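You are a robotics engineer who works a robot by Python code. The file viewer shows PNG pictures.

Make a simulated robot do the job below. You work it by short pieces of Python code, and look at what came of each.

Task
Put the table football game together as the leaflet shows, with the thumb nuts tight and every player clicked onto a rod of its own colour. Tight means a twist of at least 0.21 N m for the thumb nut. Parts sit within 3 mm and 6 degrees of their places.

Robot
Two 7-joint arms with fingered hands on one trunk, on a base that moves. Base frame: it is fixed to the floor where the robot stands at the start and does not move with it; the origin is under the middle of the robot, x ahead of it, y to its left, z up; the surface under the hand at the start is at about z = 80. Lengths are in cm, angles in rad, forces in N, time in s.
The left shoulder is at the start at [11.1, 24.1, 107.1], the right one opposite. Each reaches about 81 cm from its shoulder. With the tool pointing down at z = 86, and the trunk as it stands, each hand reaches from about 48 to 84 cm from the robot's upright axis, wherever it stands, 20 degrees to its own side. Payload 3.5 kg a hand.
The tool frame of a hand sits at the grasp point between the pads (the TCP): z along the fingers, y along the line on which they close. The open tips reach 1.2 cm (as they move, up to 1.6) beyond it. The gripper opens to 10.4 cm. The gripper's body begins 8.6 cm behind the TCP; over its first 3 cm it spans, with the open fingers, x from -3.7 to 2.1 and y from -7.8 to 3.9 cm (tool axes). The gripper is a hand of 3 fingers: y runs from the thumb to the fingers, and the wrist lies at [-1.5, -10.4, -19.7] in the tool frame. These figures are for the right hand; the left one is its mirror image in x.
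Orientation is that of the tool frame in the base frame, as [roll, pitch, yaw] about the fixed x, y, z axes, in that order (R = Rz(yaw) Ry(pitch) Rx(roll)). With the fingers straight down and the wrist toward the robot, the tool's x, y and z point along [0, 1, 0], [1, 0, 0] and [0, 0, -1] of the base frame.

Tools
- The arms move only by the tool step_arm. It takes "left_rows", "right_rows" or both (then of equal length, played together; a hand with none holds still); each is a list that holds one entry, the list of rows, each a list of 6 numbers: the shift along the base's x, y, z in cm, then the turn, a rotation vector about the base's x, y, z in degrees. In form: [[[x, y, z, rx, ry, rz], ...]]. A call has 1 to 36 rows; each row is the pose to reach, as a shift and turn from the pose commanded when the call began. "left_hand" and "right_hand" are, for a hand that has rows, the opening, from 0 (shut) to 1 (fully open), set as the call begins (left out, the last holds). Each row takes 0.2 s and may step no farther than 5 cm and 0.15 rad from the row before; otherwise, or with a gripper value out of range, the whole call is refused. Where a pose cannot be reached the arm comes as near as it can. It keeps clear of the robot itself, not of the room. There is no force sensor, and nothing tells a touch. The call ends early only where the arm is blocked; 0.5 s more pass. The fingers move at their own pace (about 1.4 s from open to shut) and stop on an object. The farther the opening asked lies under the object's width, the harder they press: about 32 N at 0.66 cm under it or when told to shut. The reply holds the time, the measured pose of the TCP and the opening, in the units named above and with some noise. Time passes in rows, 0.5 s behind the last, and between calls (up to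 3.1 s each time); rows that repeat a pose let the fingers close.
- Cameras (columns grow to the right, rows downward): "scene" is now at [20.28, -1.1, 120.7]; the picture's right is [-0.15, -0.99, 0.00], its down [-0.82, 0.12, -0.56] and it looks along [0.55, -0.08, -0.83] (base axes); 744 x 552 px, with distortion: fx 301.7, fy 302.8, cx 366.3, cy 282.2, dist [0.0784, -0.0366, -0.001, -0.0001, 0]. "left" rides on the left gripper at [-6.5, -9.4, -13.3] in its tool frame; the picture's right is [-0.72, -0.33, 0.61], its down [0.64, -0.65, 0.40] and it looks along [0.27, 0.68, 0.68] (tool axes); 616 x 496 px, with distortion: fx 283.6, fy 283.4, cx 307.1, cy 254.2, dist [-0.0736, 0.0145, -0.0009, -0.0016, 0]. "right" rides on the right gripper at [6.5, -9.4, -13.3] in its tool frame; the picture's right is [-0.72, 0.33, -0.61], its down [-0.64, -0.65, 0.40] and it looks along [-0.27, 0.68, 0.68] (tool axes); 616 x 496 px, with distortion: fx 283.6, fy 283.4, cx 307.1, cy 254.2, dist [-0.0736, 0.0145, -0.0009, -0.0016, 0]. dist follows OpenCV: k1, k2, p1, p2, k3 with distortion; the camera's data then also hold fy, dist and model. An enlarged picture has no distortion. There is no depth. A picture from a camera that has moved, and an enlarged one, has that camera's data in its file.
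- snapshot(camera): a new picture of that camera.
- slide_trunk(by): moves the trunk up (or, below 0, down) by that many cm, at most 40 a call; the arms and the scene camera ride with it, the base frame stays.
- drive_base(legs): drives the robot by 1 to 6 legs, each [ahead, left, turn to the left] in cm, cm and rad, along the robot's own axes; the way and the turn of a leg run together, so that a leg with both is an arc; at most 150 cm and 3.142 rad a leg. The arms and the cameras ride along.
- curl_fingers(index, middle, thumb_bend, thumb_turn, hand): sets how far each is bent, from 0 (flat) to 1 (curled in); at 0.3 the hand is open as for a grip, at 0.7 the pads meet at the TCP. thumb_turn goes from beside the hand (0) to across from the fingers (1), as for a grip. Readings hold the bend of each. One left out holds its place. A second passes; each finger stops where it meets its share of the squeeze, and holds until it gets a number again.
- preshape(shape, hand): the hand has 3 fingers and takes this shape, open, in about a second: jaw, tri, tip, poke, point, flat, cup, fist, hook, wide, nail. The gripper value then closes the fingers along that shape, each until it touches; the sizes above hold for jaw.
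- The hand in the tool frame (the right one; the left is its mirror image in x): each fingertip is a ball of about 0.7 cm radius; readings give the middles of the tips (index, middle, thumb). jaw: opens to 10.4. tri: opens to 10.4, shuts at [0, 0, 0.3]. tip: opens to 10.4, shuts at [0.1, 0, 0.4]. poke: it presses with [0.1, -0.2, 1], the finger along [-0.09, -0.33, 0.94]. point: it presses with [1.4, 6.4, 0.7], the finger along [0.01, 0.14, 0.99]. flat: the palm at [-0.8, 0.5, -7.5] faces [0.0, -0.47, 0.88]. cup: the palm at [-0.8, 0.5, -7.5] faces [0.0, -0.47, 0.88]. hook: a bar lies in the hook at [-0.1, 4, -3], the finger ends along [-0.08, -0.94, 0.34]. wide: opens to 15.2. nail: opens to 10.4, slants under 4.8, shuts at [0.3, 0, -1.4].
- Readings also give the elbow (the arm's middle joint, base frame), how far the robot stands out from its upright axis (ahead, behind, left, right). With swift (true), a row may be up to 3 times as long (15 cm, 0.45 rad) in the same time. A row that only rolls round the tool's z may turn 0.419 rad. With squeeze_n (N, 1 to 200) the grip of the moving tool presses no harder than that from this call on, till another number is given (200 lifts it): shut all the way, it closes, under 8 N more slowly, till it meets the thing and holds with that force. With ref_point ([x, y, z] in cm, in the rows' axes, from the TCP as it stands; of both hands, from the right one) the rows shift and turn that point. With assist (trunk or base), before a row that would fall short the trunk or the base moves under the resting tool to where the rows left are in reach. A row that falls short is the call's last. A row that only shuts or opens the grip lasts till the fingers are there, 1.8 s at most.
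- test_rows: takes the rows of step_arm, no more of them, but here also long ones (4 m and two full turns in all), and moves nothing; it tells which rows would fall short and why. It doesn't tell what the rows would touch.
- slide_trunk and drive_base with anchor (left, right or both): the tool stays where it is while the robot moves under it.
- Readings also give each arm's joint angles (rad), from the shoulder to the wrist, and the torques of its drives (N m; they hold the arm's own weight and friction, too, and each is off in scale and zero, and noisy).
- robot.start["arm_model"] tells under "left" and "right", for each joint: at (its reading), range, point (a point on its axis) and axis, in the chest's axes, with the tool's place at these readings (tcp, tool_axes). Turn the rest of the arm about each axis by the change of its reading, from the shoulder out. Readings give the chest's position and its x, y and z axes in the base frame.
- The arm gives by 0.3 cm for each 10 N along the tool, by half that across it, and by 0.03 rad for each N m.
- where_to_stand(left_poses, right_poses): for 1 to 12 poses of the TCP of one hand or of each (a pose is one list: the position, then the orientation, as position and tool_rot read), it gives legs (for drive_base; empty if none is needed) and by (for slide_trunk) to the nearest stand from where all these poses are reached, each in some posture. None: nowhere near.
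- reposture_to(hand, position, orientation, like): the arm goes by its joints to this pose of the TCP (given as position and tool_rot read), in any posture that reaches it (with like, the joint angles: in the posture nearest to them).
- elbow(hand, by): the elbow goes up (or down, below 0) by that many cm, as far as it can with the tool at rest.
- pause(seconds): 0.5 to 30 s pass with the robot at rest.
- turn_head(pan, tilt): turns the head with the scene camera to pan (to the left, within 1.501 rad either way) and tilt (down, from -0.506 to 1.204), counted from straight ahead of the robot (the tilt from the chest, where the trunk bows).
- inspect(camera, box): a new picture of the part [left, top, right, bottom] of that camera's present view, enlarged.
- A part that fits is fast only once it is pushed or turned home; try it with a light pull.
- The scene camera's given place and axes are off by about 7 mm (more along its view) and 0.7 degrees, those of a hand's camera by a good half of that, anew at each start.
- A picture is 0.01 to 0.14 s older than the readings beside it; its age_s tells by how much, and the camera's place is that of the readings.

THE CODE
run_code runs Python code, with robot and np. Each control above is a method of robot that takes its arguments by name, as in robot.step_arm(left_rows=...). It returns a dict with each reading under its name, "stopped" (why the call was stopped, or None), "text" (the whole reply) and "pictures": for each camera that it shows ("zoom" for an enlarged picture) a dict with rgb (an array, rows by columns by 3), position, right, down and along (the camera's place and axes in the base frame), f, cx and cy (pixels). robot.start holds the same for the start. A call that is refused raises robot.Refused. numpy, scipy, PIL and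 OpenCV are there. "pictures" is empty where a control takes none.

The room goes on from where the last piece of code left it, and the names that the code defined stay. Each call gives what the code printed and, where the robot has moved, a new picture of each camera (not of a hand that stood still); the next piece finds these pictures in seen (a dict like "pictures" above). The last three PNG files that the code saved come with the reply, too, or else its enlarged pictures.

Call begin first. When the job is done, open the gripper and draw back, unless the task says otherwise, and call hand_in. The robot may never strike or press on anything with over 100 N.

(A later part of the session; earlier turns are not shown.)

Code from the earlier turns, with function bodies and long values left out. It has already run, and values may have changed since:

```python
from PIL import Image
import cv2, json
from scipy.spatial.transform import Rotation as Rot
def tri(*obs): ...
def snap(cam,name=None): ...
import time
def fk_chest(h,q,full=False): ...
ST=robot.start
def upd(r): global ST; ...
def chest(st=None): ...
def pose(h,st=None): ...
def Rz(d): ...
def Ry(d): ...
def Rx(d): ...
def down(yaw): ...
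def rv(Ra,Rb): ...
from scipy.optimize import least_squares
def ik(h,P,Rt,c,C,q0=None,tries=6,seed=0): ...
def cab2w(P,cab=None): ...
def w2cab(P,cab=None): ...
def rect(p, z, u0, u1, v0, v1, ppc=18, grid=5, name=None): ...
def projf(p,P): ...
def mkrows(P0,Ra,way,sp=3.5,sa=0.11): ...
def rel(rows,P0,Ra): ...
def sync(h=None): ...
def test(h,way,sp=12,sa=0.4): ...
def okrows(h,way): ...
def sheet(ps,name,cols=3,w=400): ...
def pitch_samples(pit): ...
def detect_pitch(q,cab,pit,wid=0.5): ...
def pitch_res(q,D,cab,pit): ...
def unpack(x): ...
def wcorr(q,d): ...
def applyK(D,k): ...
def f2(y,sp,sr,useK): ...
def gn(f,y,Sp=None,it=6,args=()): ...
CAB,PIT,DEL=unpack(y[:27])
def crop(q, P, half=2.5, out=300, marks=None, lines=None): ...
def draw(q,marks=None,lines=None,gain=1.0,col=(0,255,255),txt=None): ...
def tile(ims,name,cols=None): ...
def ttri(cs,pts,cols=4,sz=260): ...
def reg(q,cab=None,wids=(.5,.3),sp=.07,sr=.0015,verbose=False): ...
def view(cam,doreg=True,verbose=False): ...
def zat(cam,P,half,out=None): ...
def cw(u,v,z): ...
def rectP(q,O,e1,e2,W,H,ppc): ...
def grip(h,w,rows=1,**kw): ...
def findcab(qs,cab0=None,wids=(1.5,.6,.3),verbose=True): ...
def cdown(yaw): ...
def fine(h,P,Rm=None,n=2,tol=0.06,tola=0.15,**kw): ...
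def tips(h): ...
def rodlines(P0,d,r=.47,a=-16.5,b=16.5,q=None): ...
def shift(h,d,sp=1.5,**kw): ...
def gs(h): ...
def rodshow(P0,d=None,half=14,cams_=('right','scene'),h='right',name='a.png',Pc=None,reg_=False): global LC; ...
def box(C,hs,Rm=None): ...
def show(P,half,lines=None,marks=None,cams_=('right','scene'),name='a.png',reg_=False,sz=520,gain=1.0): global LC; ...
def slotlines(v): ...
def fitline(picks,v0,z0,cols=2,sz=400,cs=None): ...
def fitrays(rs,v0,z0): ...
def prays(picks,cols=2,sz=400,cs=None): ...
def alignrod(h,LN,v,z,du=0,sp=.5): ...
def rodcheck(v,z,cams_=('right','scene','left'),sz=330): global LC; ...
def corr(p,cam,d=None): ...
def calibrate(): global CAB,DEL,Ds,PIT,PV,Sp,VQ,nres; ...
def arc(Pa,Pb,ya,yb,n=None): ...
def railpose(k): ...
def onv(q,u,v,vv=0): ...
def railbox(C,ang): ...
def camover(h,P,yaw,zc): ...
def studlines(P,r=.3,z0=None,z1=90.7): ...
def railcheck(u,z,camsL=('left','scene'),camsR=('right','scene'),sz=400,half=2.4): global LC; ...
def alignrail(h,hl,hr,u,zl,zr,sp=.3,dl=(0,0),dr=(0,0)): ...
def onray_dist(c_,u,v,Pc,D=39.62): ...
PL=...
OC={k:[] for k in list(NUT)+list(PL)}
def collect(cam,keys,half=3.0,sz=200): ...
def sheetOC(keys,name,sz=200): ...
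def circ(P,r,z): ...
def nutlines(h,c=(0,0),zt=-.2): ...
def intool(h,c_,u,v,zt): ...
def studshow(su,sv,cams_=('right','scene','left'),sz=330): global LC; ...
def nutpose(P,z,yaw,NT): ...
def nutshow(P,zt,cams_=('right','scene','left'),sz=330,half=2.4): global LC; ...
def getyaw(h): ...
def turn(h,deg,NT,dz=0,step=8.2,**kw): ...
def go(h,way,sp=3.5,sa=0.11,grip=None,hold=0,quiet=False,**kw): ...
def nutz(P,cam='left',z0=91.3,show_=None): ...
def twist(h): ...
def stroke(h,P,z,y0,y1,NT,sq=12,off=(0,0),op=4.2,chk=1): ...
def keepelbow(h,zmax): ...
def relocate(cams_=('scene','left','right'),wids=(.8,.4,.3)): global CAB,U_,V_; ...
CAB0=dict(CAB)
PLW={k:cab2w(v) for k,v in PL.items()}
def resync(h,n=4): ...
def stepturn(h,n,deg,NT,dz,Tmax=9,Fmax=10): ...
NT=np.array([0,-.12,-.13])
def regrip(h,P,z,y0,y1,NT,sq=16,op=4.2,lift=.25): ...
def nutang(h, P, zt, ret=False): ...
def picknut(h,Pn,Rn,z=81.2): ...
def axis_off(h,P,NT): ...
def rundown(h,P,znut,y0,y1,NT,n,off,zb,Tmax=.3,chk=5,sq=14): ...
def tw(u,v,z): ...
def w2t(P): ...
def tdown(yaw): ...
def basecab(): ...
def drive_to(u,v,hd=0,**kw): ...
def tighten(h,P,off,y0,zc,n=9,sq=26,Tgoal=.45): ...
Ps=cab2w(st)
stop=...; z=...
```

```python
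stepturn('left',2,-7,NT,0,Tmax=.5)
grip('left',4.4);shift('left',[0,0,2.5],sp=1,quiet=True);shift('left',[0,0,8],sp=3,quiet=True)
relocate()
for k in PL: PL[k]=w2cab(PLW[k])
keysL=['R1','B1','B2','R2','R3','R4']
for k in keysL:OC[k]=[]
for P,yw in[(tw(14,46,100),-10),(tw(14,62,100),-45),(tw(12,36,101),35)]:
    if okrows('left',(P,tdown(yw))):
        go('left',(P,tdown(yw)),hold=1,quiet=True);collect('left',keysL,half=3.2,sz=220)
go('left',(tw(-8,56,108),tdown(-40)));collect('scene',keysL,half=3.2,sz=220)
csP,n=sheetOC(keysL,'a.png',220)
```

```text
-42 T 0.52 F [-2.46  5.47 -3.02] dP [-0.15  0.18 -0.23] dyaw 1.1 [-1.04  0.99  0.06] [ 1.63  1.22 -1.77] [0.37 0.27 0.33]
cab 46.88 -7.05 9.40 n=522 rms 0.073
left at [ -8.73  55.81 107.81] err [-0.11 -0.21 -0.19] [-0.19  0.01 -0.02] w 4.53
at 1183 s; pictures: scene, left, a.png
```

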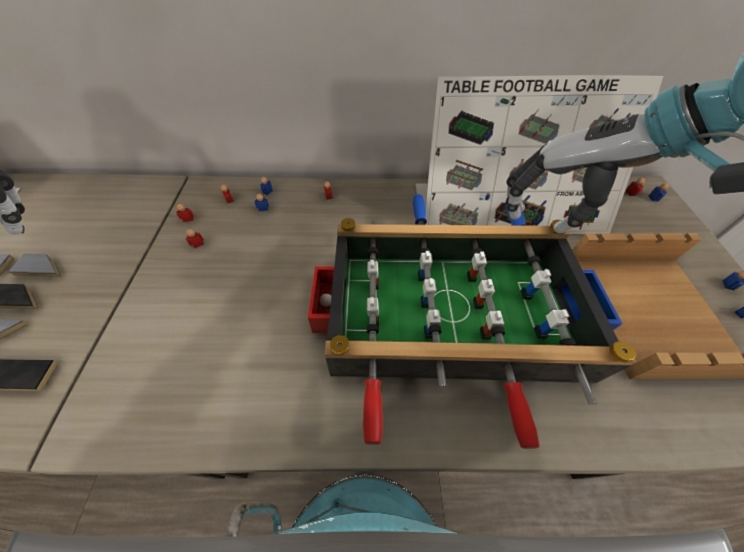

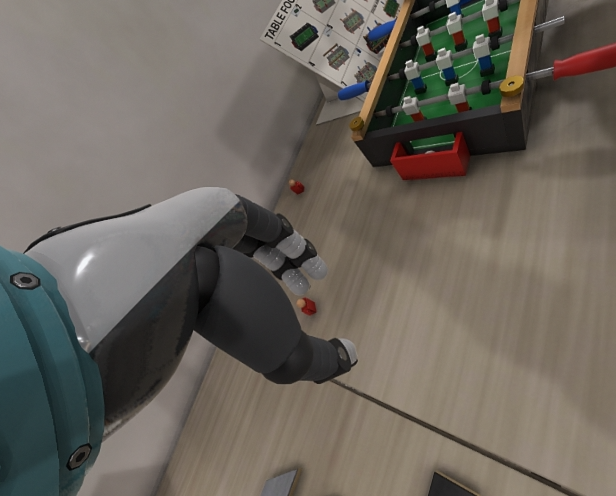

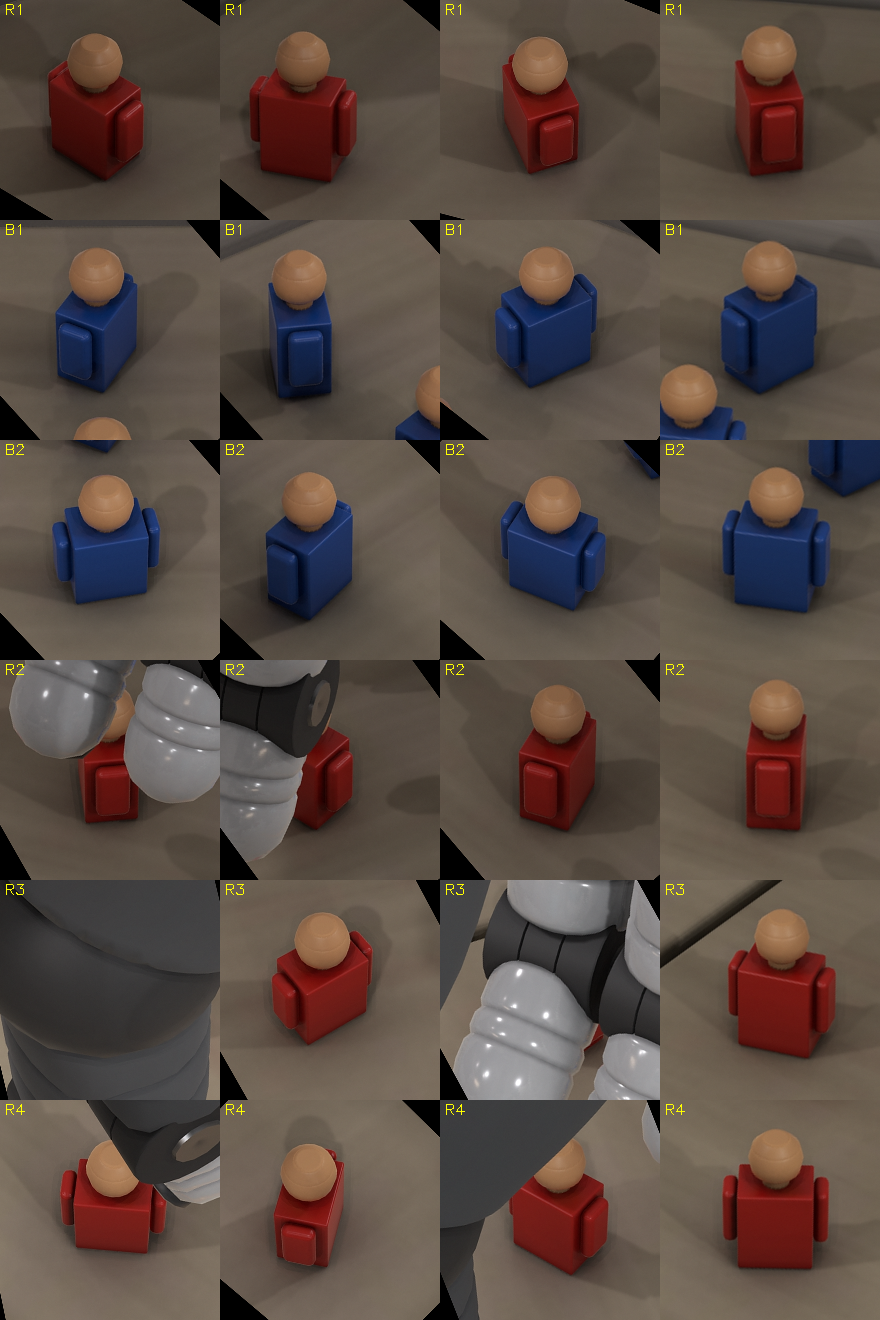

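```python
from scipy.spatial import ConvexHull
SG=np.array([[a,b,c] for a in(-1,1) for b in(-1,1) for c in(-1,1)],float)
def rbox(c,hs,r=.08):
    hs=np.array(hs,float);return np.vstack([np.array(c)+SG*(hs-r*(1-np.eye(3)[k])) for k in range(3)])
_i=np.arange(120)+.5;_p=np.arccos(1-2*_i/120);_t=np.pi*(1+5**.5)*_i;SPH=np.c_[np.cos(_t)*np.sin(_p),np.sin(_t)*np.sin(_p),np.cos(_p)]
PD=np.array([1.1,.8,2.8,.4,.5,.65,2.7,3.78,.79]) # half-w, half-t, h, arm thick, arm half-t, arm z0, z1, head z, head r
def pparts(d=None):
    a,b,h,at,ab,z0,z1,hz,hr=PD if d is None else d
    return [rbox([0,0,h/2],[a,b,h/2],.04)]+[rbox([s*(a+at/2-.1),0,(z0+z1)/2],[at/2+.1,ab,(z1-z0)/2],.12) for s in(1,-1)]+[SPH*hr+[0,0,hz]]
def hull2(q,X):
    uv=projf(q,X);h=cv2.convexHull(uv.astype(np.float32),returnPoints=False)[:,0];return uv[h]
def sdpoly(poly,pts):
    e=np.roll(poly,-1,0)-poly;n=np.c_[e[:,1],-e[:,0]];L_=np.linalg.norm(n,axis=1);k=L_>1e-6;n=n[k]/L_[k,None];p0=poly[k]
    if ((poly.mean(0)-p0[0])@n[0])>0:n=-n
    return (pts@n.T-(p0*n).sum(1)).max(1)
def sdunion(q,parts,pts): return np.min([sdpoly(hull2(q,X),pts) for X in parts],0)
def masks(q):
    hsv=cv2.cvtColor(cv2.GaussianBlur(q['rgb'],(0,0),.8),cv2.COLOR_RGB2HSV).astype(int);H,S_,Vv=hsv[...,0],hsv[...,1],hsv[...,2]
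    return dict(R=((H<6)|(H>172))&(S_>135)&(Vv>25),B=(H>102)&(H<125)&(S_>110)&(Vv>20),skin=(H>=6)&(H<=16)&(S_>92)&(S_<175)&(Vv>70),G=(H>50)&(H<85)&(S_>90)&(Vv>22))
def edgepts(m,q=None,step=2):
    m=cv2.morphologyEx(m.astype(np.uint8),cv2.MORPH_OPEN,np.ones((3,3),np.uint8))
    cs,_=cv2.findContours(m,cv2.RETR_LIST,cv2.CHAIN_APPROX_NONE);cs=[c[:,0][::step] for c in cs if len(c)>20]
    if not cs:return np.zeros((0,2))
    P=np.vstack(cs).astype(float);H,W=m.shape
    return P[(P[:,0]>1)&(P[:,1]>1)&(P[:,0]<W-2)&(P[:,1]<H-2)]
def pedges(q,col):
    M=masks(q);m=cv2.morphologyEx((M[col]|M['skin']).astype(np.uint8),cv2.MORPH_CLOSE,np.ones((3,3),np.uint8));return edgepts(m)
def silfit(partsf,x0,views,prior=None,gates=(.8,.3,.15),bias=.5,xs=None):
    # views: list of (q,pts); returns x, inlier count, rms
    x=np.array(x0,float)
    for g in gates:
        parts=partsf(x);sel=[]
        for q,pts in views:
            if len(pts)==0:continue
            ppc=q['f']/np.linalg.norm(parts[0].mean(0)-q['position']);s=(sdunion(q,parts,pts)+bias)/ppc;k=np.abs(s)<g
            if k.sum()>5:sel.append((q,pts[k],ppc))
        def f(x):
            parts=partsf(x);r=np.concatenate([(sdunion(q,parts,p)+bias)/ppc for q,p,ppc in sel]);c=g/4
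            r=np.sign(r)*c*np.sqrt(np.log1p((r/c)**2))/.05
            return r if prior is None else np.r_[r,(x-np.array(x0))/np.array(prior)]
        x=least_squares(f,x,diff_step=None,x_scale=xs if xs is not None else 1.0,max_nfev=25).x
    parts=partsf(x);r=np.concatenate([(sdunion(q,parts,p)+bias)/ppc for q,p,ppc in sel]);k=np.abs(r)<.08
    return x,int(k.sum()),float(np.sqrt((r[k]**2).mean()))
def tparts(x,d=None): # x: world x,y,yaw(rad),z
    Rm=Rz(np.degrees(x[2]));return [X@Rm.T+[x[0],x[1],80+(x[3] if len(x)>3 else 0)] for X in pparts(d)]
def drawparts(q,parts,txt=None,gain=1.2):
    im=draw(q,txt=txt,gain=gain)
    for X in parts:cv2.polylines(im,[np.round(hull2(q,X)*16).astype(np.int32)],True,(0,255,255),1,cv2.LINE_AA,4)
    return im
PP={}
def fittable(k,cs,P0):
    views=[(c_,pedges(c_,k[0])) for c_ in cs if c_ is not None];best=None
    for a in np.radians([0,45,90,135]):
        x,n,e=silfit(tparts,[P0[0],P0[1],a,0],views,prior=[3,3,10,.03])
        if best is None or n>best[1]:best=(x,n,e)
    x=best[0];PP[k]=x;print(k,w2t([x[0],x[1],80+x[3]]),'wide axis %.1f'%((np.degrees(x[2]-CAB0['th'])+90)%180-90),best[1:]);return x
t0=time.time()
for k in keysL:fittable(k,OC[k],PLW[k])
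vs={k:[(c_,pedges(c_,k[0])) for c_ in OC[k]] for k in('R1','B1','B2')}
def fd(d):
    r=np.concatenate([(sdunion(q,tparts(PP[k],d),p)+.5)/(q['f']/np.linalg.norm(np.r_[PP[k][:2],82]-q['position'])) for k in vs for q,p in vs[k]]);return r
PD=least_squares(fd,PD,loss='cauchy',f_scale=.03).x;print(PD,time.time()-t0)
tile([drawparts(OC[k][j],tparts(PP[k]),k) for j in(1,3) for k in keysL],'a.png',6)
```

```text
R1 [33.94 25.72 79.87] wide axis 20.7 (454, 0.039082872699081415)
B1 [35.31 41.63 79.85] wide axis -29.2 (475, 0.0353115412401143)
B2 [28.83 41.52 79.87] wide axis -75.8 (476, 0.03810036065656373)
R2 [31.83 50.51 79.98] wide axis 22.4 (334, 0.03685652906886563)
R3 [24.72 58.31 79.99] wide axis -72.8 (356, 0.03858413688966111)
R4 [16.74 53.65 79.93] wide axis -53.3 (448, 0.04384284461080457)
[1.09 0.78 2.78 0.42 0.47 0.8  2.69 3.71 0.8 ] 32.35158586502075
at 1183 s; pictures: a.png
```

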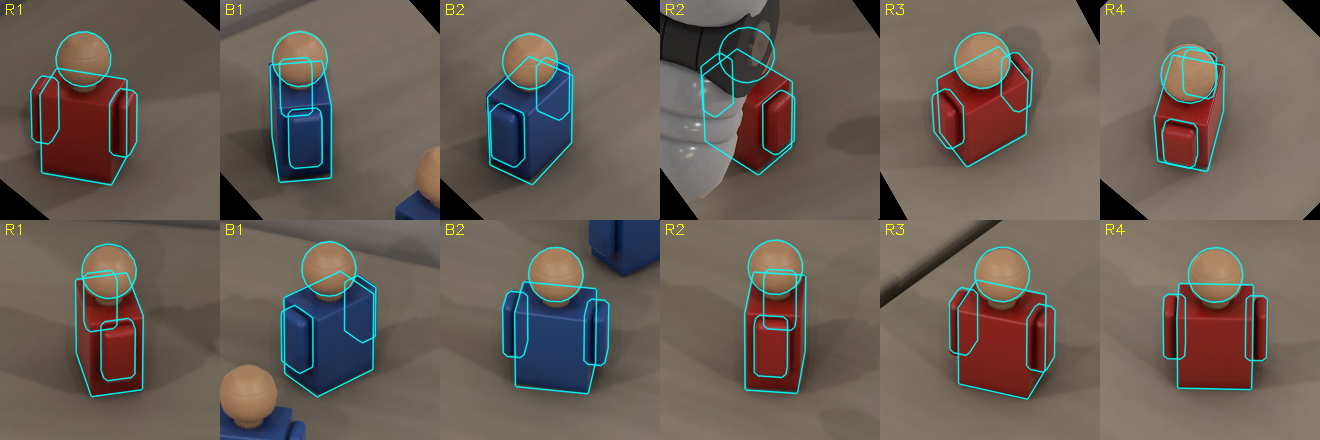

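```python
for c_,n in zip(['scene','left','right'],'abc'):
    q=snap(c_); Image.fromarray(np.asarray(q['rgb']).astype(np.uint8)).save(n+'.png')
print(basecab(),w2t(chest()[0]),[w2t(pose(h)[0]) for h in ('left','right')])
```

```text
(array([-46.66,  15.98]), -0.4) [-41.22  16.11 117.59] [array([ -8.14,  55.81, 107.81]), array([  1.61,  -7.93, 102.05])]
at 1183 s; pictures: a.png, b.png, c.png
```

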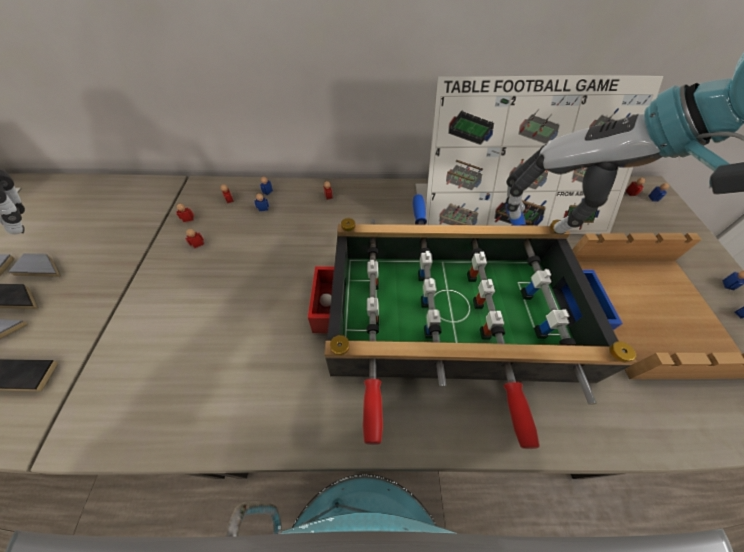

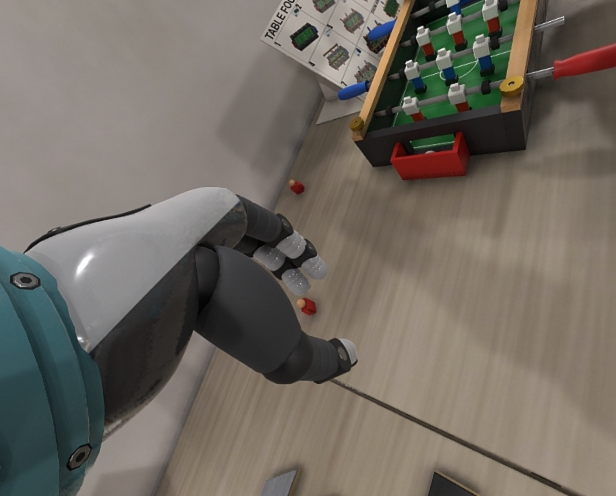

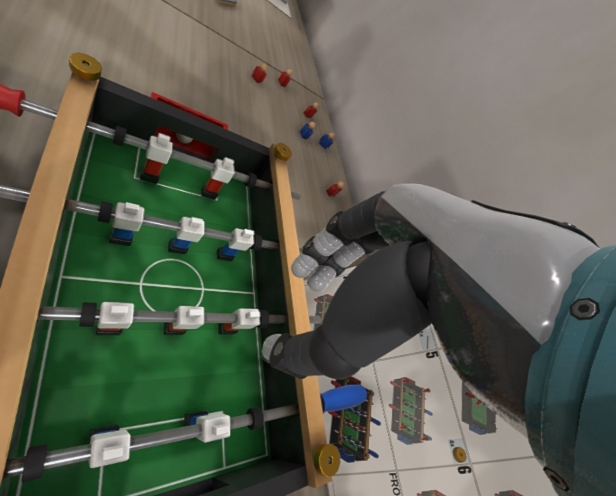

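```python
relocate()
HUB={'r1':(3.98,14.95),'r2':(-3.98,14.95),'r3':(6.2,-5),'r4':(0,-5),'r5':(-6.2,-5),'b1':(6.2,5),'b2':(0,5),'b3':(-6.2,5),'b4':(2.0,-14.95),'b5':(-6.0,-14.95)}
ims=[];HC={}
for cam in ['right','scene']:
    view(cam,True,verbose=True)
    for k in ['r2','b3','r5']:
        c_=zat(cam,cw(*HUB[k],87.3),2.8,420);HC[cam,k]=c_
        ims.append(draw(c_,lines=box(cw(*HUB[k],87.3),[1.125,.9,1.05]) if False else None,txt=cam+k))
tile(ims,'a.png',3)
```

```text
cab 46.93 -7.06 9.40 n=435 rms 0.073
reg right 235 0.023 [-0.01 -0.03  0.05] [0.07 0.03 0.05]
reg scene 141 0.048 [ 0.02 -0.02  0.03] [-0.   -0.07 -0.01]
at 1183 s; pictures: a.png
```

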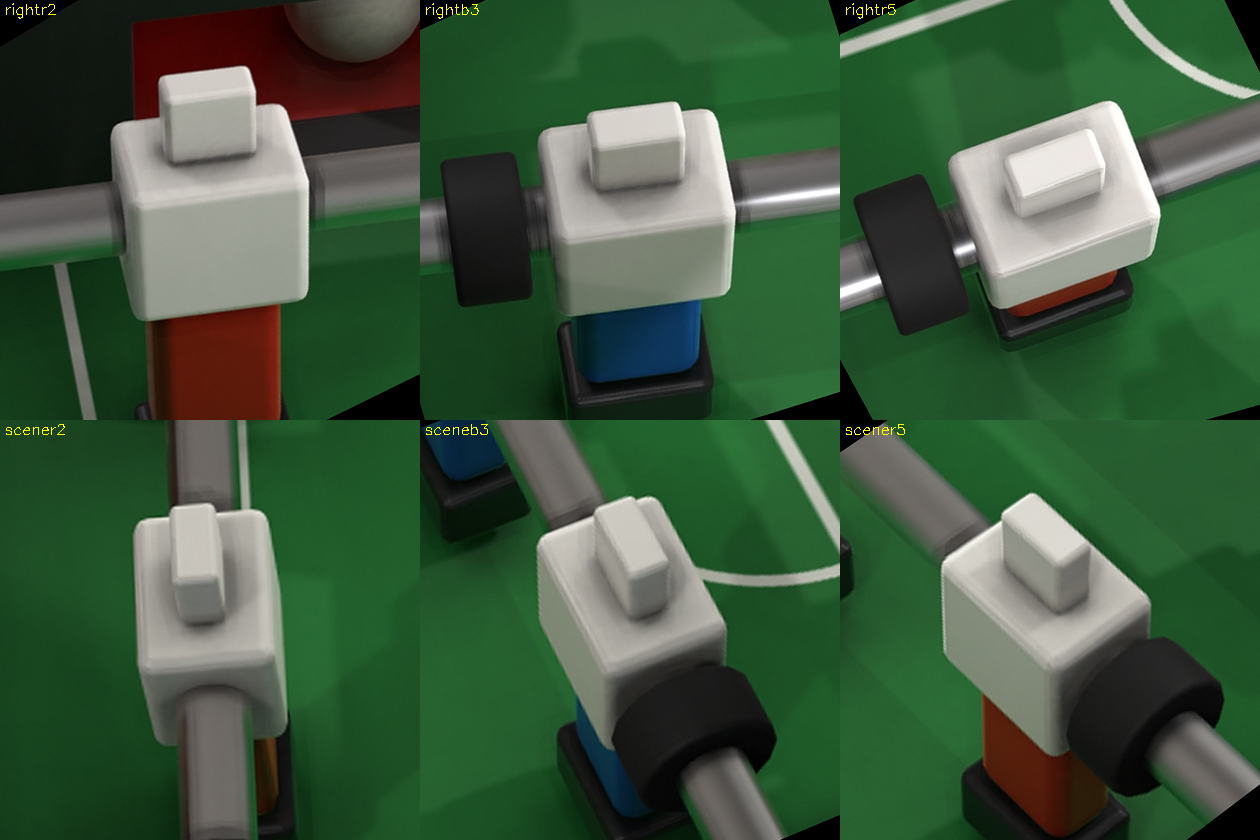

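```python
def wedges(q,thr=None):
    im=cv2.GaussianBlur(q['rgb'],(0,0),.8).astype(float);mn=im.min(2);mx=im.max(2)
    m=(mn>62)&((mx-mn)<.33*mx)
    return edgepts(m)
HD=np.array([1.12,.9,1.0,1.0,.6,.3,1.95])  # a,b,top,bottom,peg a,peg b,peg top
def Rcab(): return Rz(np.degrees(CAB['th']))
def hparts(x,d=None): # x: u,v,z,roll(rad about u)
    a,b,t,bo,pa,pb,pt=HD if d is None else d
    Rm=Rcab()@Rx(np.degrees(x[3]));C=cw(x[0],x[1],x[2])
    return [X@Rm.T+C for X in [rbox([0,0,(t-bo)/2],[a,b,(t+bo)/2],.12),rbox([0,0,pt/2],[pa,pb,pt/2],.07)]]
ims=[]
for k in ['r2','b3','r5']:
    views=[(HC[c_,k],wedges(HC[c_,k])) for c_ in ['right','scene']]
    x0=np.r_[HUB[k],87.3,0,HD]
    x,n,e=silfit(lambda x:hparts(x[:4],x[4:]),x0,views,prior=[1,1,.05,.3,.2,.2,.2,.2,.1,.1,.3],gates=(.4,.2,.1))
    print(k,x,np.degrees(x[3]),n,e)
    ims+=[drawparts(q,hparts(x[:4],x[4:])) for q,_ in views]
tile(ims[0::2]+ims[1::2],'a.png',3)
```

```text
r2 [-3.97 14.94 87.3  -0.11  1.19  0.89  1.08  1.12  0.6   0.32  2.15] -6.486200218576646 685 0.019709069622529198
b3 [-6.1   4.94 87.31  0.    1.17  0.89  1.1   1.11  0.62  0.33  2.15] 0.058939160320754004 595 0.021277703886195033
r5 [-6.12 -4.98 87.31  0.01  1.19  0.9   1.09  1.07  0.61  0.3   2.17] 0.5073295513248844 536 0.017947272674598693
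at 1183 s; pictures: a.png
```

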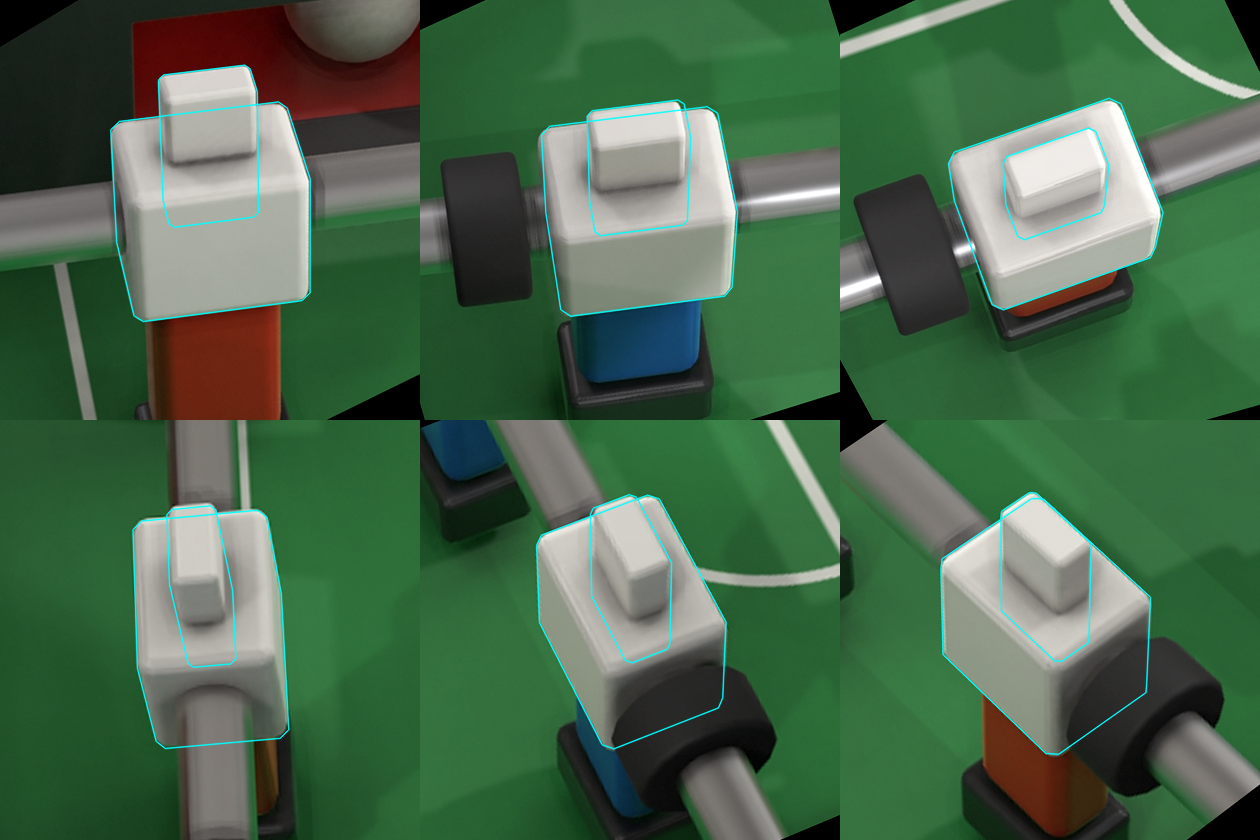

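```python
HD=np.array([1.18,.89,1.09,1.09,.6,.3,2.14])
sync()
go('right',(cw(-6,-10,113),cdown(55)))
go('left',(tw(-8,50,112),tdown(-40)))
drive_to(-47,28,-38)
print([w2t(pose(h)[0]) for h in ('left','right')])
r=upd(robot.slide_trunk(by=float(109.5-chest()[0][2])));sync()
print(w2t(chest()[0]),[w2t(pose(h)[0]) for h in ('left','right')])
r=upd(robot.turn_head(pan=0.66,tilt=0.75))
def ptab(k): return w2t([PP[k][0],PP[k][1],80])
def pang(k): return (np.degrees(PP[k][2]-CAB0['th'])+90)%180-90
for k,y in [('R1',-69.3),('R2',-67.6),('R3',17.2),('R4',36.7)]:
    P=np.array([PP[k][0],PP[k][1],82.2])
    print(k,test('left',[(P+[0,0,12],tdown(y)),(P,tdown(y))])[:300])
for k in ['r1','r2','r3','r5']:
    P=cw(*HUB[k],90.5)
    print(k,test('left',[(P+[0,0,8],cdown(-90)),(P,cdown(-90))])[:300])
```

```text
right at [ -5.89  -9.95 112.63] err [ 0.1   0.07 -0.37] [-0.08 -0.09  0.01] w 4.4
left at [ -8.64  50.09 112.24] err [-0.12  0.05  0.24] [-0.08  0.21 -0.02] w 4.53
base None (array([-46.79,  28.14]), -37.3) chest [-42.76  24.81 117.62]
[array([  4.1 ,  31.9 , 112.12]), array([-30.61, -17.06, 112.82])]
[-40.42  23.07 109.58] [array([  4.1 ,  31.93, 104.19]), array([-30.68, -17.04, 104.74])]
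R1 every row is in reach
left fingertips at the last pose, as now bent (base frame): [[76.8, 21.6, 81.6], [78.3, 22.5, 81.7], [74.5, 27.1, 81.8]]
R2 every row is in reach
left fingertips at the last pose, as now bent (base frame): [[70.4, 45.6, 81.6], [71.9, 46.6, 81.7], [68.0, 51.1, 81.8]]
R3 every row is in reach
left fingertips at the last pose, as now bent (base frame): [[64.2, 55.5, 81.6], [63.3, 57.1, 81.7], [58.5, 53.6, 81.8]]
R4 every row is in reach
left fingertips at the last pose, as now bent (base frame): [[56.8, 50.5, 81.6], [55.5, 51.7, 81.7], [52.1, 46.8, 81.8]]
r1 every row is in reach
left fingertips at the last pose, as now bent (base frame): [[48.1, 5.4, 89.9], [49.9, 5.7, 90.0], [48.1, 11.4, 90.1]]
r2 every row is in reach
left fingertips at the last pose, as now bent (base frame): [[40.3, 4.1, 89.9], [42.1, 4.4, 90.0], [40.2, 10.1, 90.1]]
r3 every row is in reach
left fingertips at the last pose, as now bent (base frame): [[53.6, -13.9, 89.9], [55.4, -13.6, 90.0], [53.5, -8.0, 90.1]]
r5 every row is in reach
left fingertips at the last pose, as now bent (base frame): [[41.4, -16.0, 89.9], [43.1, -15.7, 90.0], [41.3, -10.0, 90.1]]
at 1191 s; pictures: scene, right, left
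```

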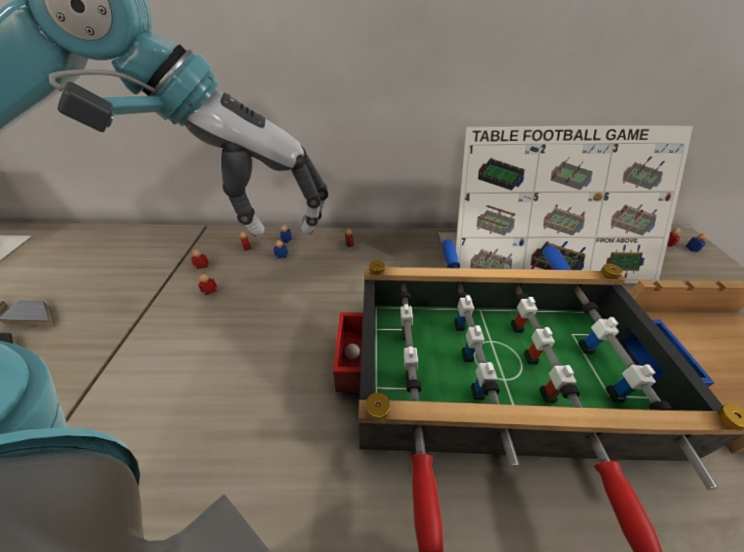

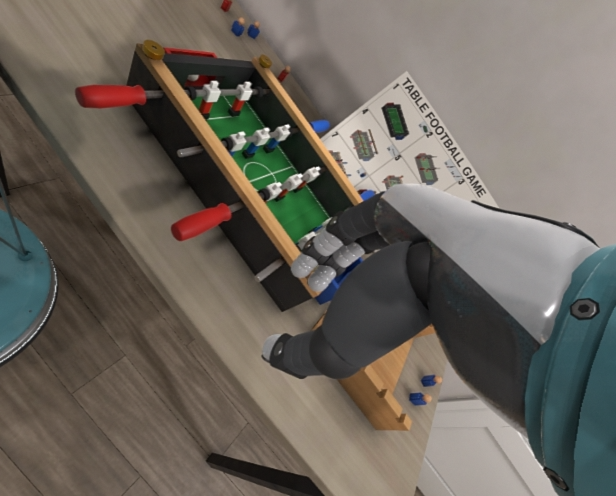

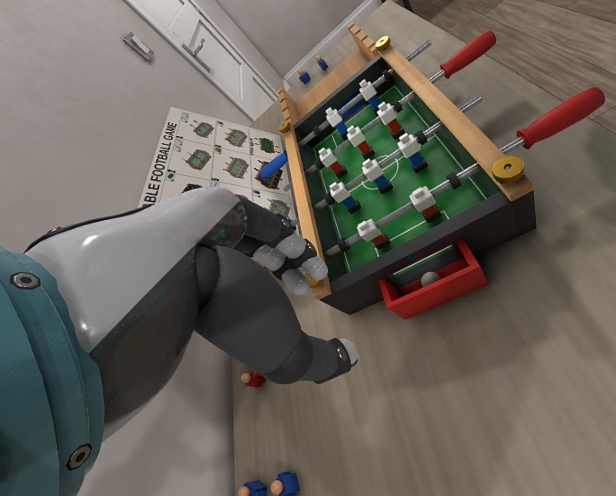

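```python
relocate()
def ptop(k,z): return np.array([PP[k][0],PP[k][1],z])
def refit(k,cams_,half=3.2,sz=360,name='a.png',zp=.03):
    cs=[]
    for cam in cams_:
        view(cam,True);cs.append(zat(cam,ptop(k,82.2),half,sz))
    views=[(c_,pedges(c_,k[0])) for c_ in cs]
    x0=PP[k].copy();x0[3]=0
    x,n,e=silfit(tparts,x0,views,prior=[3,3,10,zp])
    PP[k]=x;print(k,ptab(k),'dz %.2f wide %.1f'%(x[3],pang(k)),n,e)
    if name:tile([drawparts(c_,tparts(x)) for c_ in cs],name)
    return cs
go('left',[(ptop('R1',100)+[-8,0,0],tdown(-69.3)),(ptop('R1',90),tdown(-69.3))])
resync('left')
cs1=refit('R1',['left','scene'])
```

```text
cab 46.71 -7.03 9.30 n=356 rms 0.090
left at [34.17 26.35 89.88] err [ 0.23  0.   -0.12] [ 0.06  0.3  -0.11] w 4.53
resync [ 0.11  0.04 -0.16] [0.08 0.07 0.05] [ 0.07  0.11 -0.11]
R1 [33.54 25.67 80.  ] dz 0.07 wide 21.3 484 0.03521167758116805
at 1197 s; pictures: scene, left, a.png
```

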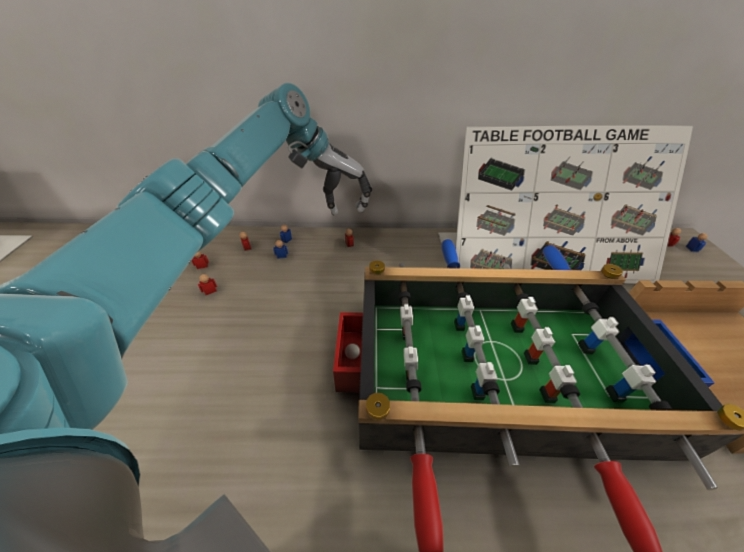

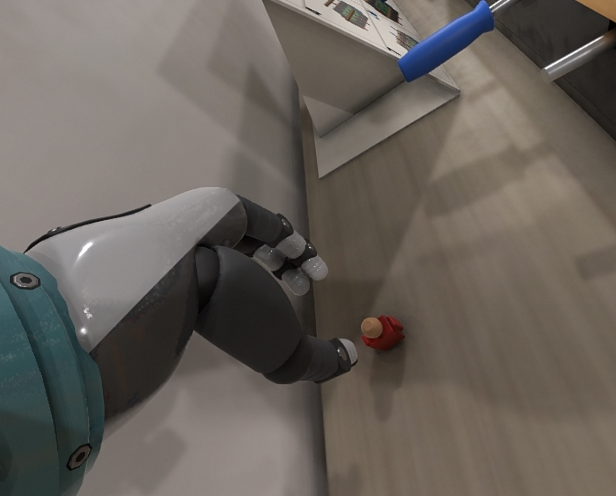

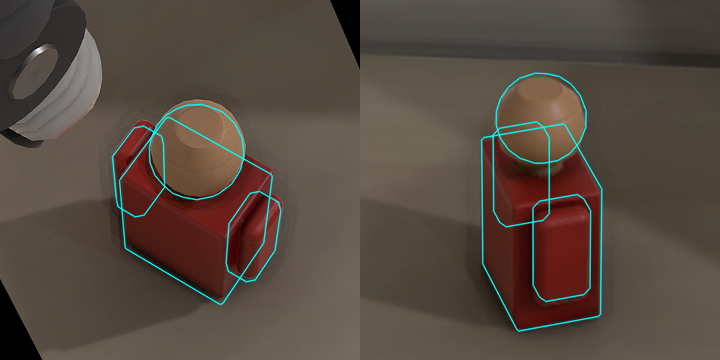

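```python
grip('left',3.4);gs('left')
cs1=refit('R1',['left'],name=None,zp=.1)
def cyaw(k,near): 
    a=pang(k)+90;return a+180*np.round((near-a)/180)
go('left',(ptop('R1',86.5),tdown(cyaw('R1',-69))),sp=2)
cs1=refit('R1',['left'],name=None,zp=.1)
go('left',(ptop('R1',82.15),tdown(cyaw('R1',-69))),sp=1.2)
def intoolP(h,x):
    P,Rm=pose(h);return Rm.T@(np.array([x[0],x[1],80+x[3]])-P)
cs2=refit('R1',['left'],name='a.png',zp=.1)
print(intoolP('left',PP['R1']));gs('left')
view('scene');c_=zat('scene',ptop('R1',82.5),4,480);tile([drawparts(c_,tparts(PP['R1']))],'b.png')
```

```text
left w 3.21 tips [[-0.79, 2.31, 0.49], [0.84, 2.33, 0.42], [-0.02, -2.22, 0.17]] tq [18.82, 1.96, 2.74, 2.0, 0.76, 0.4, 0.06]
R1 [33.6 25.6 80. ] dz 0.12 wide 21.1 277 0.020590336832606124
left at [33.55 26.19 86.49] err [-0.03 -0.08 -0.01] [0.21 0.06 0.1 ] w 3.38
R1 [33.71 25.65 80.  ] dz -0.12 wide 21.2 229 0.021527599585193295
left at [33.62 26.28 82.27] err [-0.09 -0.05  0.12] [ 0.13  0.08 -0.11] w 3.38
R1 [33.74 25.53 80.  ] dz -0.24 wide 20.2 267 0.026495773319005662
[0.08 0.13 2.51]
left w 3.38 tips [[-0.78, 2.51, 0.38], [1.01, 2.37, 0.43], [-0.03, -2.46, 0.25]] tq [17.78, 3.1, 2.93, 1.48, 0.73, 0.44, -0.01]
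at 1200 s; pictures: scene, left, a.png, b.png
```

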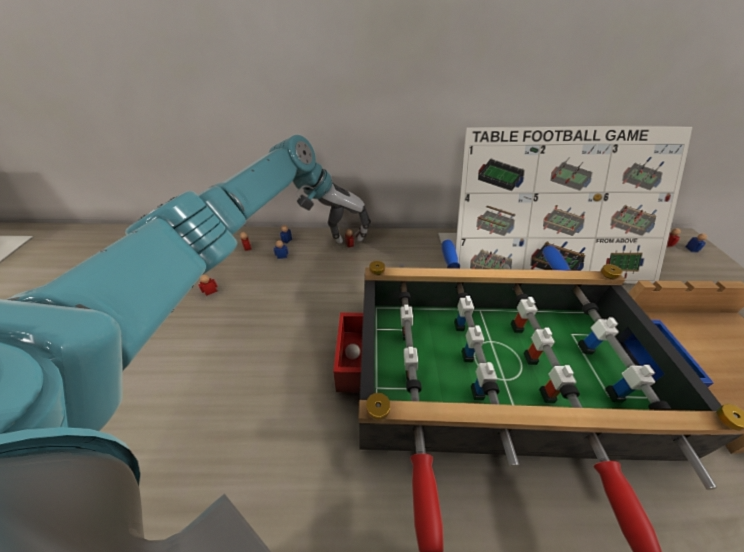

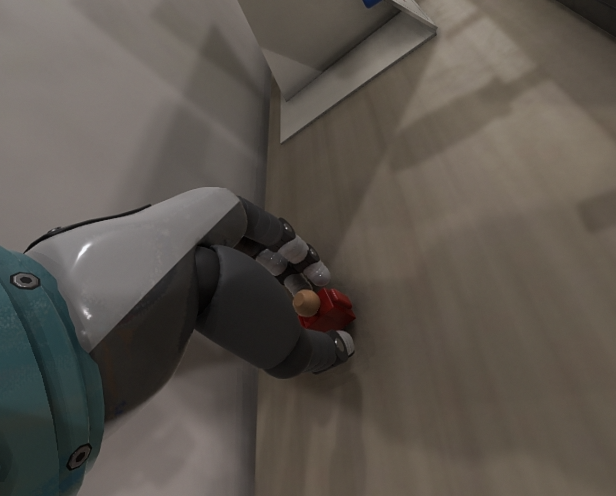

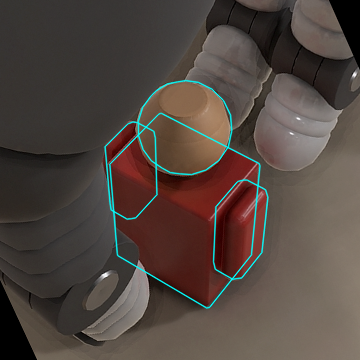

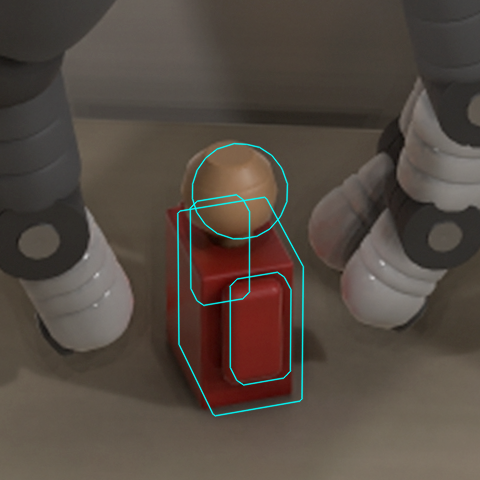

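```python
grip('left',0,rows=3,squeeze_n=6);gs('left')
grip('left',0,rows=3,squeeze_n=20);gs('left')
shift('left',[0,0,3],sp=.8);gs('left')
shift('left',[-3,0,12],sp=3)
P,Rm=pose('left');C=P+Rm@[0,0,0]
show(C,3.5,cams_=('left','scene'),sz=560)
```

```text
left w 1.21 tips [[-0.96, 1.01, 0.39], [0.91, 1.17, 0.32], [-0.01, -1.55, 0.36]] tq [18.1, 2.75, 2.89, 1.85, 0.76, 0.4, 0.05]
left w 0.89 tips [[-0.96, 0.91, 0.41], [0.74, 1.16, 0.47], [0.03, -1.48, 0.33]] tq [18.32, 2.84, 2.89, 1.81, 0.78, 0.38, 0.05]
left at [33.64 26.2  85.12] err [-0.05 -0.13 -0.03] [ 0.16  0.03 -0.11] w 0.8
left w 0.8 tips [[-0.96, 0.91, 0.41], [0.74, 1.16, 0.47], [0.03, -1.48, 0.33]] tq [18.82, 2.7, 3.01, 1.81, 0.76, 0.36, 0.05]
left at [30.74 26.83 97.03] err [-0.02  0.02 -0.12] [0.08 0.05 0.06] w 0.79
at 1205 s; pictures: scene, left, a.png
```

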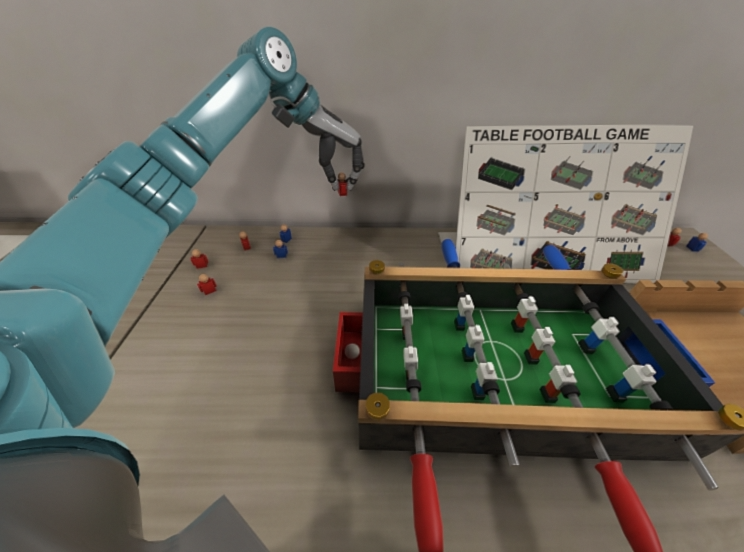

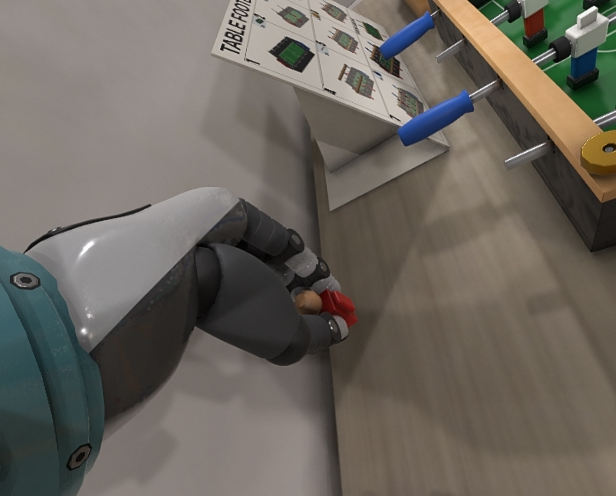

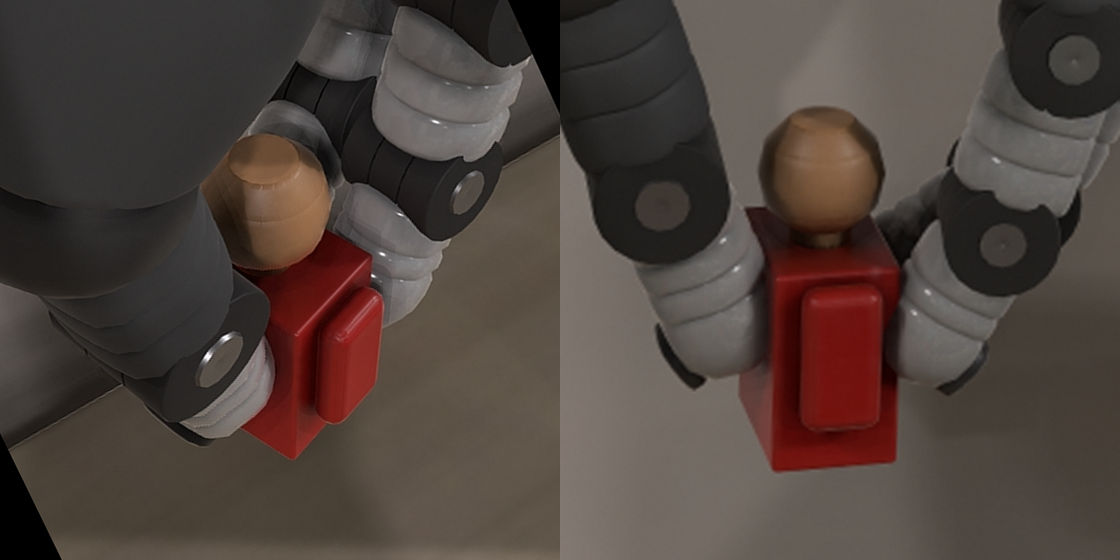

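```python
go('left',[(tw(18,28,100),tdown(-75)),(cw(*HUB['r1'],97),cdown(-90))])
W_=(cw(-11,-6,100),cdown(60))
if okrows('right',W_): go('right',W_)
resync('left')
P,Rm=pose('left')
show(P+[0,0,-.3],3.2,cams_=('left','scene','right'),sz=460,reg_=True);CS=LC
```

```text
left at [ 3.88 14.94 97.18] err [-0.1  -0.03  0.18] [ 0.33 -0.06  0.09] w 0.79
right at [-10.9   -5.84  99.97] err [ 0.07  0.17 -0.03] [-0.03  0.5   0.09] w 4.4
resync [-0.01 -0.01  0.01] [0.04 0.08 0.06] [ 0.03 -0.08  0.12]
at 1212 s; pictures: scene, right, left, a.png
```

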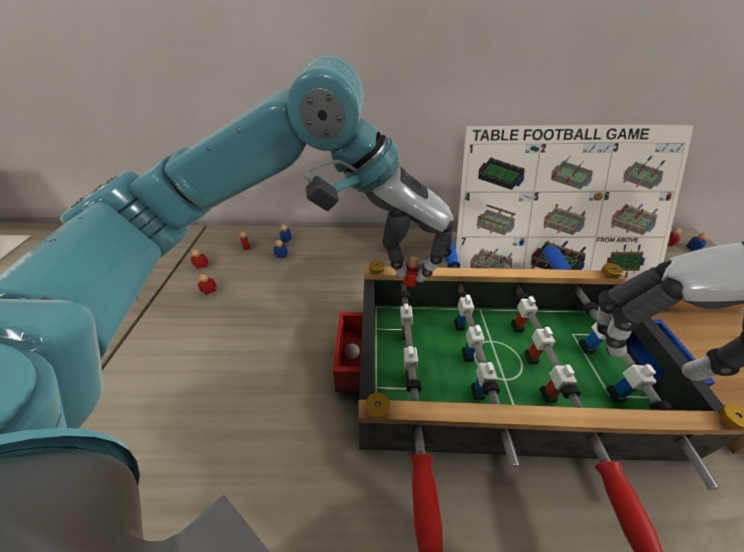

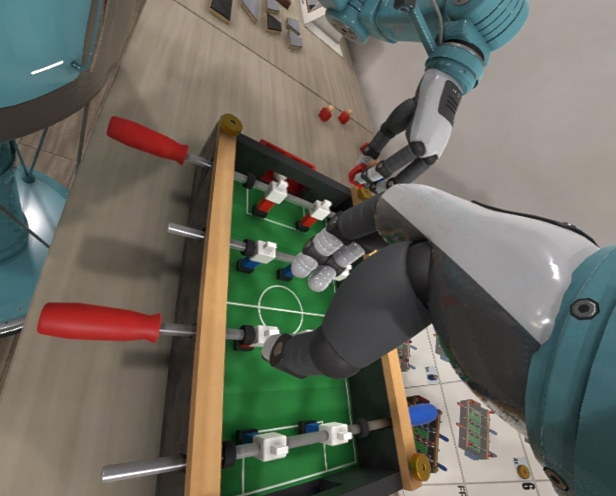

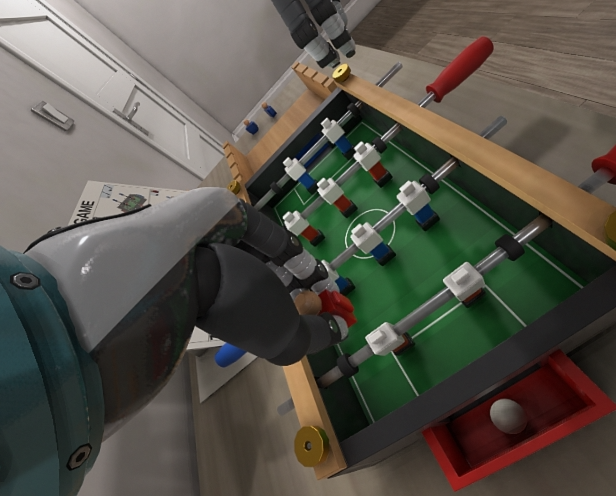

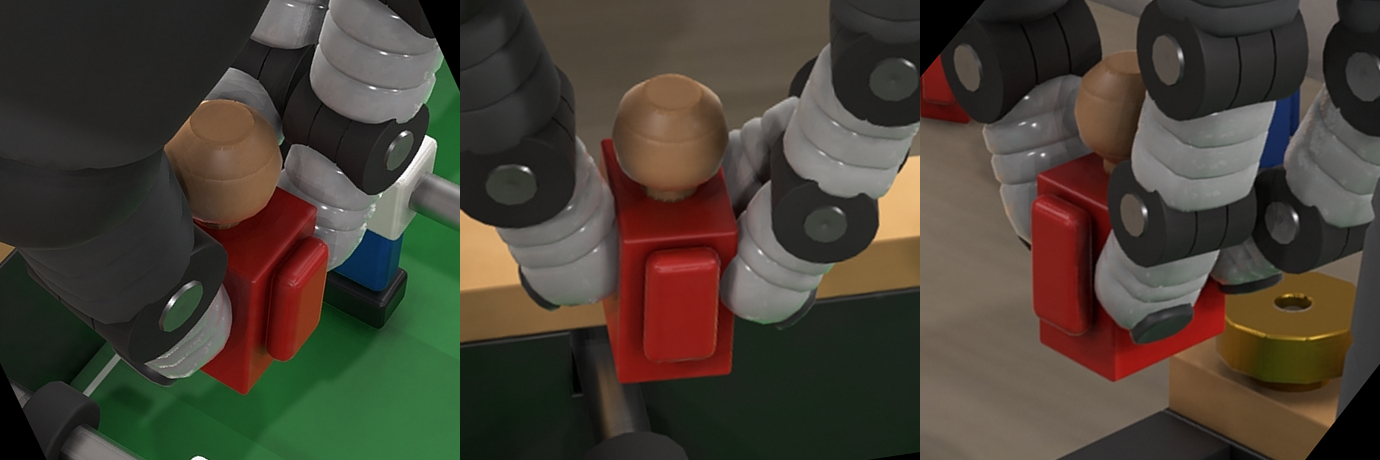

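```python
TH_=np.linspace(0,2*np.pi,20,endpoint=False)
PD2=np.array([1.09,.78,2.78,.42,.47,.8,2.69,3.71,.8,.72,.4,.72,.36])
def pparts(d=None):
    a,b,h,at,ab,z0,z1,hz,hr,r1,r2,dz2,dz1=PD2 if d is None else d
    head=np.vstack([np.c_[r*np.cos(TH_),r*np.sin(TH_),np.full(20,hz+z)] for z,r in [(0,hr),(dz1,r1),(-dz1,r1),(dz2,r2),(-dz2,r2)]])
    return [rbox([0,0,h/2],[a,b,h/2],.03)]+[rbox([s*(a+at/2-.1),0,(z0+z1)/2],[at/2+.1,ab,(z1-z0)/2],.12) for s in(1,-1)]+[head]
def p6(x,d=None): # x: cab u,v,z of base centre, rotvec in cab axes
    Rm=Rcab()@Rot.from_rotvec(x[3:6]).as_matrix();C=cw(*x[:3]);return [X@Rm.T+C for X in pparts(d)]
def nofing(h,q,pts,C,r=.88,T=None):
    P,Rm=pose(h);T=np.array(ST[h+'_fingertips']) if T is None else T;keep=np.ones(len(pts),bool);o=np.array(q['position'])
    for i,t in enumerate(T):
        sg=-1 if i==2 else 1
        for s in np.arange(0,5,.3):
            X=P+Rm@(t+s*np.array([0,sg*.5,-.87]));dist=np.linalg.norm(X-o)
            a=(C-o)/np.linalg.norm(C-o)
            if (X-C)@a>.7:continue
            rr=(r+(.08 if i<2 else .2)*s)*q['f']/dist
            keep&=np.linalg.norm(pts-projf(q,X)[0],axis=1)>rr
    return pts[keep]
def guess(h,zb=2.2):
    P,Rm=pose(h);return np.r_[w2cab(P+Rm@[0,-.15,zb]),0,0,0]
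x0=guess('left');C=cw(*x0[:3])+[0,0,1.8]
views=[(c_,nofing('left',c_,pedges(c_,'R'),C)) for c_ in CS]
x,n,e=silfit(p6,x0,views,prior=[1,1,1,.2,.2,.3],gates=(.6,.3,.15));print(x[:3],np.degrees(x[3:]),n,e)
x2,n,e=silfit(lambda x:p6(x[:6],x[6:]),np.r_[x,PD2],views,prior=[1,1,1,.2,.2,.3]+[.1]*13,gates=(.2,.12));print(x2[:3],np.degrees(x2[3:6]),x2[6:],n,e)
def dviews(views,parts,name='a.png',cols=None):
    ims=[]
    for q,pts in views:
        im=drawparts(q,parts)
        for p in pts.astype(int):im[p[1],p[0]]=(255,255,0)
        ims.append(im)
    tile(ims,name,cols)
dviews(views,p6(x2[:6],x2[6:]))
```

```text
[ 3.97 15.01 94.82] [ -0.83  -0.6  -16.63] 334 0.03848886772030771
[ 3.99 15.2  94.89] [ 1.57  0.06 -2.16] [1.06 0.8  2.79 0.48 0.53 0.76 2.69 3.61 0.77 0.68 0.46 0.66 0.34] 410 0.01932311743529173
at 1212 s; pictures: a.png
```

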